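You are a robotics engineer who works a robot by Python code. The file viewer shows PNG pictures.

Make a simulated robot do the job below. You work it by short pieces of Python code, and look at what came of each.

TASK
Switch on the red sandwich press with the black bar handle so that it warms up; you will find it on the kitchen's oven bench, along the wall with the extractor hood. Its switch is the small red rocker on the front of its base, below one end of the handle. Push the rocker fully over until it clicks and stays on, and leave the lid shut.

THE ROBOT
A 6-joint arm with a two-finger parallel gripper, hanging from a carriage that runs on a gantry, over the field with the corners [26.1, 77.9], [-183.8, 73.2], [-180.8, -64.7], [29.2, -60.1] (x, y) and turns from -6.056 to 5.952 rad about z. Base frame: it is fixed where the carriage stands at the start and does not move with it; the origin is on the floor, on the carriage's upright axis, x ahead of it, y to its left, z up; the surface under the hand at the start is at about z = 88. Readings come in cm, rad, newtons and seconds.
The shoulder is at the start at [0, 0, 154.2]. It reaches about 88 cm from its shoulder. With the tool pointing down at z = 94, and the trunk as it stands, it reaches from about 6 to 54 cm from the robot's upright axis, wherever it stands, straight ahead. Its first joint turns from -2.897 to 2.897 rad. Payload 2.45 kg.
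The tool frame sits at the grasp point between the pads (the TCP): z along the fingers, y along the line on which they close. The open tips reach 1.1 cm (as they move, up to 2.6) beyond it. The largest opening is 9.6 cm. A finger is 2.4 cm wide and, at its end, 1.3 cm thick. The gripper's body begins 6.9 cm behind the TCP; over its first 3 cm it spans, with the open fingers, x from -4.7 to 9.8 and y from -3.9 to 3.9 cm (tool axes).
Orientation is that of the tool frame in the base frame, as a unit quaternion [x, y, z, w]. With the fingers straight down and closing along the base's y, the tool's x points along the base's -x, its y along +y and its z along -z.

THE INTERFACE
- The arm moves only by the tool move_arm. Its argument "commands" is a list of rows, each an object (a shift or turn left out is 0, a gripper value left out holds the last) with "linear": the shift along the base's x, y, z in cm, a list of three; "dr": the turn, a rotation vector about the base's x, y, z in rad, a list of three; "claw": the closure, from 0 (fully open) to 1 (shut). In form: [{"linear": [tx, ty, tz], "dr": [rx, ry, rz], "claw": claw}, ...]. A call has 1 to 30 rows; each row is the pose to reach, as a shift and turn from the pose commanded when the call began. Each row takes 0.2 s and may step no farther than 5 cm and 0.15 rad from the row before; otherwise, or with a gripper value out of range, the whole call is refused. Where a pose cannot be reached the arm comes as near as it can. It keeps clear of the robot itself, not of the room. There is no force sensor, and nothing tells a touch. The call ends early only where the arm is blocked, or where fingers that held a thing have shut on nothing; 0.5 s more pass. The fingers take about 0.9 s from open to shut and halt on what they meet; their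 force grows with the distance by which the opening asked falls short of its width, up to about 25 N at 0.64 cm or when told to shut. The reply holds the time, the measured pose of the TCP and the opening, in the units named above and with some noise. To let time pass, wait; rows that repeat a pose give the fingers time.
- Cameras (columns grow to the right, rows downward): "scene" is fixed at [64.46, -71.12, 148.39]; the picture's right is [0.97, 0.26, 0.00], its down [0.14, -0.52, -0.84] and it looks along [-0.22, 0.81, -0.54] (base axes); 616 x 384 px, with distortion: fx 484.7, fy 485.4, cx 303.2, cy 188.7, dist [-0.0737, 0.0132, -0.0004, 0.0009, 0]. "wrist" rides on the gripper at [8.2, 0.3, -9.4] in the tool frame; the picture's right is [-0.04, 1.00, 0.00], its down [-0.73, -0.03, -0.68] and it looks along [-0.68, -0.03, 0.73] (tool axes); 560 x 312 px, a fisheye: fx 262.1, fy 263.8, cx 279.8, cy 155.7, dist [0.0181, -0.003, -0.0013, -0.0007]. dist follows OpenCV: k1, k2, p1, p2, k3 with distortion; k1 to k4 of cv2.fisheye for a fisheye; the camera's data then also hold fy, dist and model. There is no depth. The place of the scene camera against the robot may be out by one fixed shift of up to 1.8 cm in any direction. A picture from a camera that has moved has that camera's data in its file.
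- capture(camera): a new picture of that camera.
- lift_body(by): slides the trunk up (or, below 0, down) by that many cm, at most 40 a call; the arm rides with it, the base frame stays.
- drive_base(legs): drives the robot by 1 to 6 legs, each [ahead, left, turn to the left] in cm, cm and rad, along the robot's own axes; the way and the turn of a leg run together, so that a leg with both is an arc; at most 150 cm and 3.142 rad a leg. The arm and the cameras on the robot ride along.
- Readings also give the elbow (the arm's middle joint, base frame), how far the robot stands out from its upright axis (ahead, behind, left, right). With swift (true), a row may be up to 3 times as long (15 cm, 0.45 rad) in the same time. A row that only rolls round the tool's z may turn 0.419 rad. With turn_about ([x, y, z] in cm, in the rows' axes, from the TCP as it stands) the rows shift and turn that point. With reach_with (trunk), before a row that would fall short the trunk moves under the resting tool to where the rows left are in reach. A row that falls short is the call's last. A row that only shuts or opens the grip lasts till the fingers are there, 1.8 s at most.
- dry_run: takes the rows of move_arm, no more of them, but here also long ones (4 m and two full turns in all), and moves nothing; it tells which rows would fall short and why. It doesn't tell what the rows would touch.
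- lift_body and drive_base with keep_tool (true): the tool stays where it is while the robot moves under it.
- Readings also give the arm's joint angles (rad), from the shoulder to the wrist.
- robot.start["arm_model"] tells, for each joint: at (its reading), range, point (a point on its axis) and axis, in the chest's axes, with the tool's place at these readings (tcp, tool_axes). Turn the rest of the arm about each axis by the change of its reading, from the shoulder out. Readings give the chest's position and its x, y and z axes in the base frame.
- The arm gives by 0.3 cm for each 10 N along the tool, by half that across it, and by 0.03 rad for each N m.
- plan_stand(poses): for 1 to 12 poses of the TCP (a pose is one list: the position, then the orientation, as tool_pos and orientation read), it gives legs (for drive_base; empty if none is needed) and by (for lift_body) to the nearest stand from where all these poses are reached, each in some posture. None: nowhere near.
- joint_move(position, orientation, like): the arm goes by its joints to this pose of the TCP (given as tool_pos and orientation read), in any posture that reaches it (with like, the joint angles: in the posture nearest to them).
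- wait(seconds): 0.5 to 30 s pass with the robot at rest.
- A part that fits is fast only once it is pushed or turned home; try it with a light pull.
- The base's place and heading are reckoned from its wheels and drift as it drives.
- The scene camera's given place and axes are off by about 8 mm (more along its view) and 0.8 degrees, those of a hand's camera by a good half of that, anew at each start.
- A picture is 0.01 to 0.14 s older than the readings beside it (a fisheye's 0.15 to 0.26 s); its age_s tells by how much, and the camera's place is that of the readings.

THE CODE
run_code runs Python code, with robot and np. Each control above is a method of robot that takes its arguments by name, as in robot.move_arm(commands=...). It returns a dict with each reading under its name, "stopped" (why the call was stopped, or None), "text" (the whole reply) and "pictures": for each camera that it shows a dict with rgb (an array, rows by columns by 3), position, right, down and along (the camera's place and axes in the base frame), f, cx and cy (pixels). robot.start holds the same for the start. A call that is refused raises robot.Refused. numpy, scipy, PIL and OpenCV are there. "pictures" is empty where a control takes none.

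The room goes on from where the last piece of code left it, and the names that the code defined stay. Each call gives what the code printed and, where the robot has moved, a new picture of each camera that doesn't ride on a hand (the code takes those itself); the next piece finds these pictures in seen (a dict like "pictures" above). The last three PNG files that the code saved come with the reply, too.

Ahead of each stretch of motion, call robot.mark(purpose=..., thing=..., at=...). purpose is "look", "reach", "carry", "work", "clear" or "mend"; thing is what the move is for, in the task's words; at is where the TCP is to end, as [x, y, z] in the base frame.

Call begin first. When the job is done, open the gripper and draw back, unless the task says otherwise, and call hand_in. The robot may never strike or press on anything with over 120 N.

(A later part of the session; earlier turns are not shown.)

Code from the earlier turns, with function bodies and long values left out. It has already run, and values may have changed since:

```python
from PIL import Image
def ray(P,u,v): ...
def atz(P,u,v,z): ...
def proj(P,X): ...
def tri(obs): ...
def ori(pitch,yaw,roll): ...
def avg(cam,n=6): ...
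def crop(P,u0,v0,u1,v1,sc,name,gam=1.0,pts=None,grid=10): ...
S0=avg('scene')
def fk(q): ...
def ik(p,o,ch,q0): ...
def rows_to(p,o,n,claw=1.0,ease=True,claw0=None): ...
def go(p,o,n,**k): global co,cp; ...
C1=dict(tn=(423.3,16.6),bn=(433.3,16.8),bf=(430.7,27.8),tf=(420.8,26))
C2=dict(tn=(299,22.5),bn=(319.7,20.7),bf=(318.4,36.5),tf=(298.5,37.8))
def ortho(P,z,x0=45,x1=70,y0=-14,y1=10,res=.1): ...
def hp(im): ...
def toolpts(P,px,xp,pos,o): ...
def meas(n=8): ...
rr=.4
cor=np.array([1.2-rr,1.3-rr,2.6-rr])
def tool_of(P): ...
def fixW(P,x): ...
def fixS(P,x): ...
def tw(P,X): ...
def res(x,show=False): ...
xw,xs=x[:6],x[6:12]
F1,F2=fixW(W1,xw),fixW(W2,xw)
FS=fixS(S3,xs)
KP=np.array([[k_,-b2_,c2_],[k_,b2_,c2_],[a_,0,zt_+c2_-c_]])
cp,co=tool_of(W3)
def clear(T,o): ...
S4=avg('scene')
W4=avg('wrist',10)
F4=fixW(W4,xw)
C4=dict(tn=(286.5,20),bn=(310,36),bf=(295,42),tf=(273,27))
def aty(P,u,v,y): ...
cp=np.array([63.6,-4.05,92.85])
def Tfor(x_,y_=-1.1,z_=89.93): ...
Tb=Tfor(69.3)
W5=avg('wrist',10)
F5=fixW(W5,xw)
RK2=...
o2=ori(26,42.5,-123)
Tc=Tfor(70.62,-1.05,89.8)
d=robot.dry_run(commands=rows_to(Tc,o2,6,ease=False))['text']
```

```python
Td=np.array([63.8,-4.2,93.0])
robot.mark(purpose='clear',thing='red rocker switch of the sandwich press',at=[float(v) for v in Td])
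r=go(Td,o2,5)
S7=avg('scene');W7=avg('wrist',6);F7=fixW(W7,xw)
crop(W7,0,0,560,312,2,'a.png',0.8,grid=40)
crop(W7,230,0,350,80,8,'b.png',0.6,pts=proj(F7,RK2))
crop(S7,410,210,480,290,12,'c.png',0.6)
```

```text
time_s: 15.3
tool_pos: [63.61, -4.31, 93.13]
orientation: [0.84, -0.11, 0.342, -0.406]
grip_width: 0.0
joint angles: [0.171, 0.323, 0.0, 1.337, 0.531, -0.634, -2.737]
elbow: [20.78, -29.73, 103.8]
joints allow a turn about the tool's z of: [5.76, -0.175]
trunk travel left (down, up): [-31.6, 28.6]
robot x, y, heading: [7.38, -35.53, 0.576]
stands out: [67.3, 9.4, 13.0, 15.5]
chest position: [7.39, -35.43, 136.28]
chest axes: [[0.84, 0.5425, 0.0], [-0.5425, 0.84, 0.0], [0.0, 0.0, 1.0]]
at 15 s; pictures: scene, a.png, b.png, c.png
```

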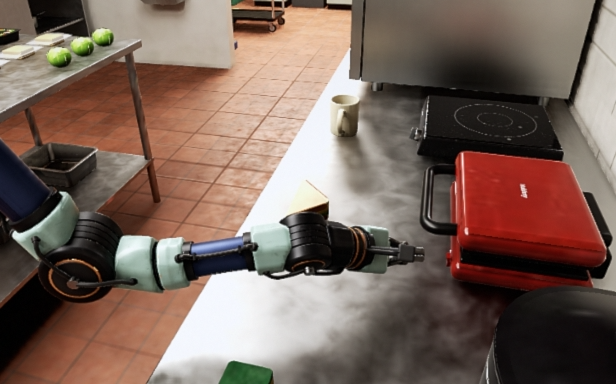

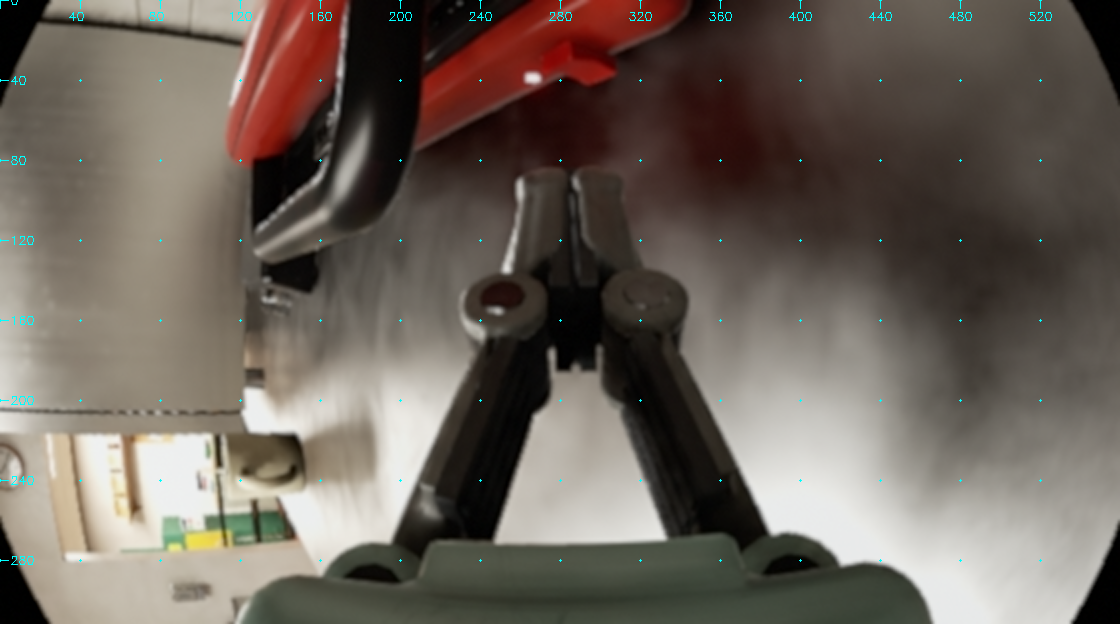

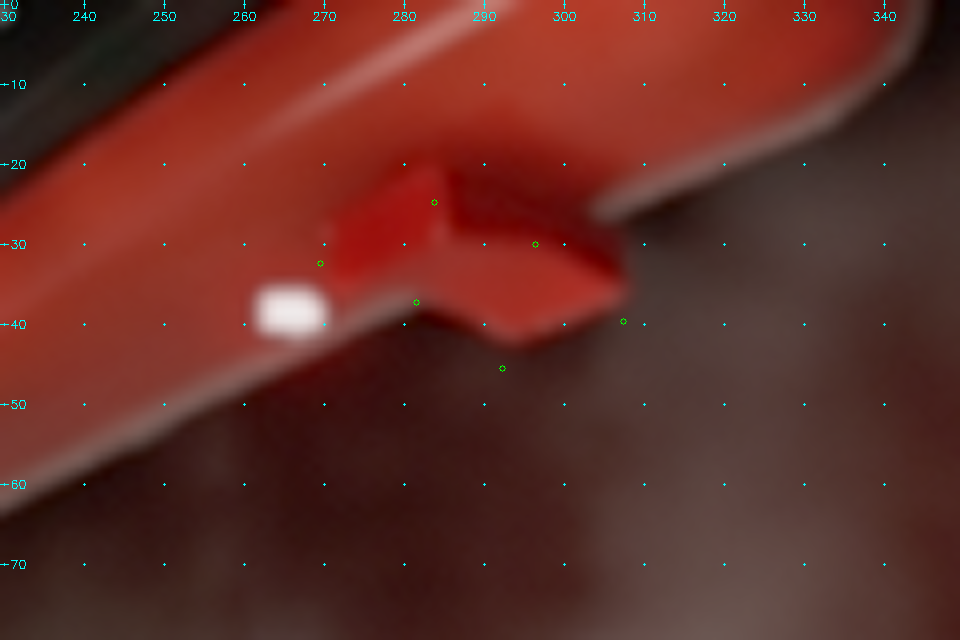

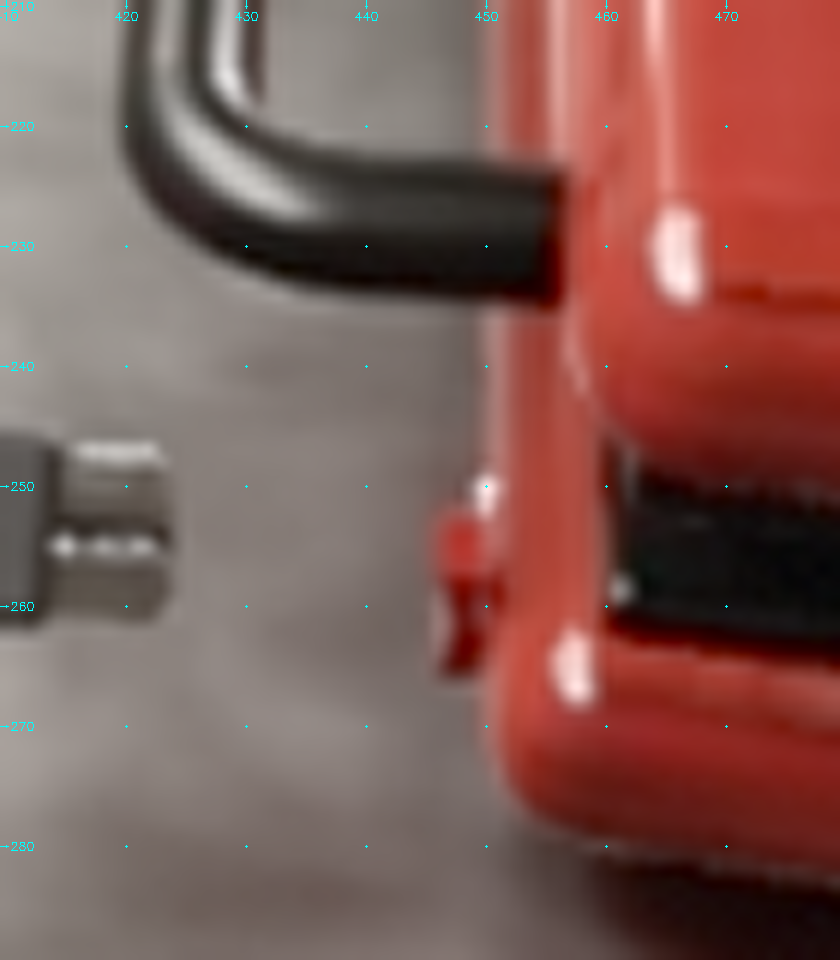

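```python
Te=np.array([53.,-12.,105.]); Tm=cp-10*o2.as_matrix()[:,2]; rows=[]; n=10
for i in range(1,n+1):
    t=i/n; s=.5*t+.5*(3*t*t-2*t**3); p=(1-s)**2*cp+2*s*(1-s)*Tm+s*s*Te
    rows.append(dict(linear=[float(v) for v in p-cp],dr=[0,0,0],claw=float(np.clip((n-i)/6,0,1))))
d=robot.dry_run(commands=rows)['text']; print(d)
if 'every row' in d:
    robot.mark(purpose='clear',thing='red sandwich press',at=[float(v) for v in Te])
    r=robot.move_arm(commands=rows); cp=Te; print(r['text'])
S8=avg('scene')
crop(S8,410,210,480,290,10,'a.png',0.6)
Image.fromarray(np.vstack([S0['rgb'],S8['rgb']]).astype(np.uint8)).save('b.png')
```

```text
every row is in reach
time_s: 17.7
tool_pos: [53.03, -11.94, 105.23]
orientation: [0.841, -0.107, 0.343, -0.405]
grip_width: 9.59
joint angles: [0.258, 0.047, 0.0, 2.114, 0.424, -1.119, -2.538]
elbow: [12.56, -33.92, 100.8]
joints allow a turn about the tool's z of: [5.411, -0.349]
trunk travel left (down, up): [-31.6, 28.6]
robot x, y, heading: [7.38, -35.53, 0.576]
stands out: [54.2, 9.4, 13.0, 16.0]
chest position: [7.39, -35.43, 136.28]
chest axes: [[0.84, 0.5425, 0.0001], [-0.5425, 0.84, 0.0], [-0.0001, 0.0, 1.0]]
at 18 s; pictures: scene, a.png, b.png
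```

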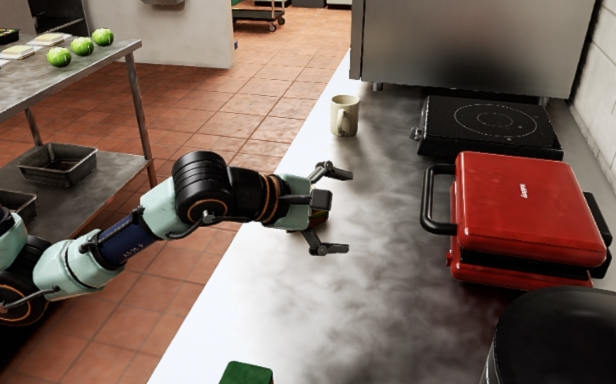

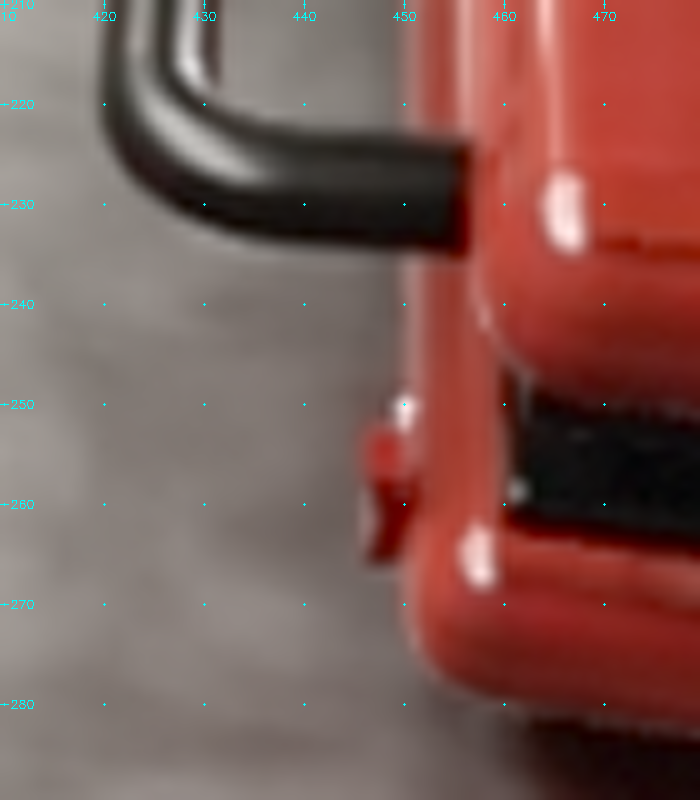

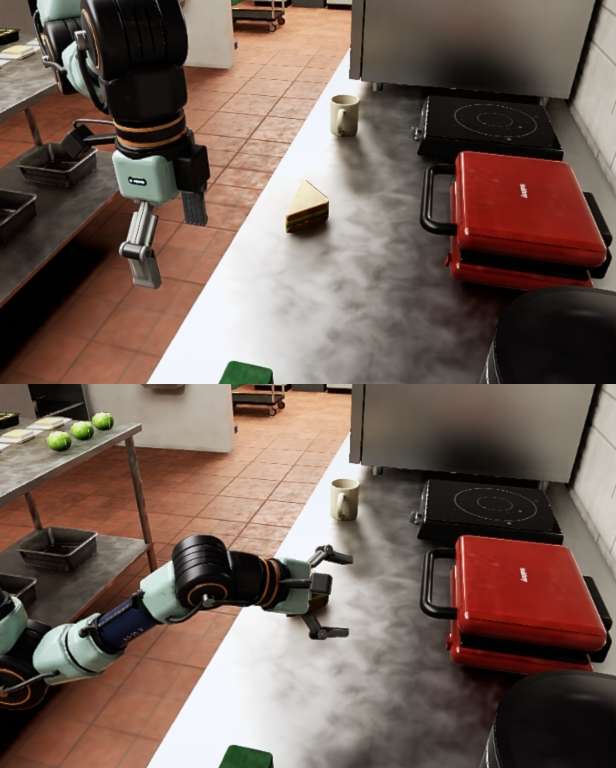

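Request:
hand_in()

```text
Handed in.
```

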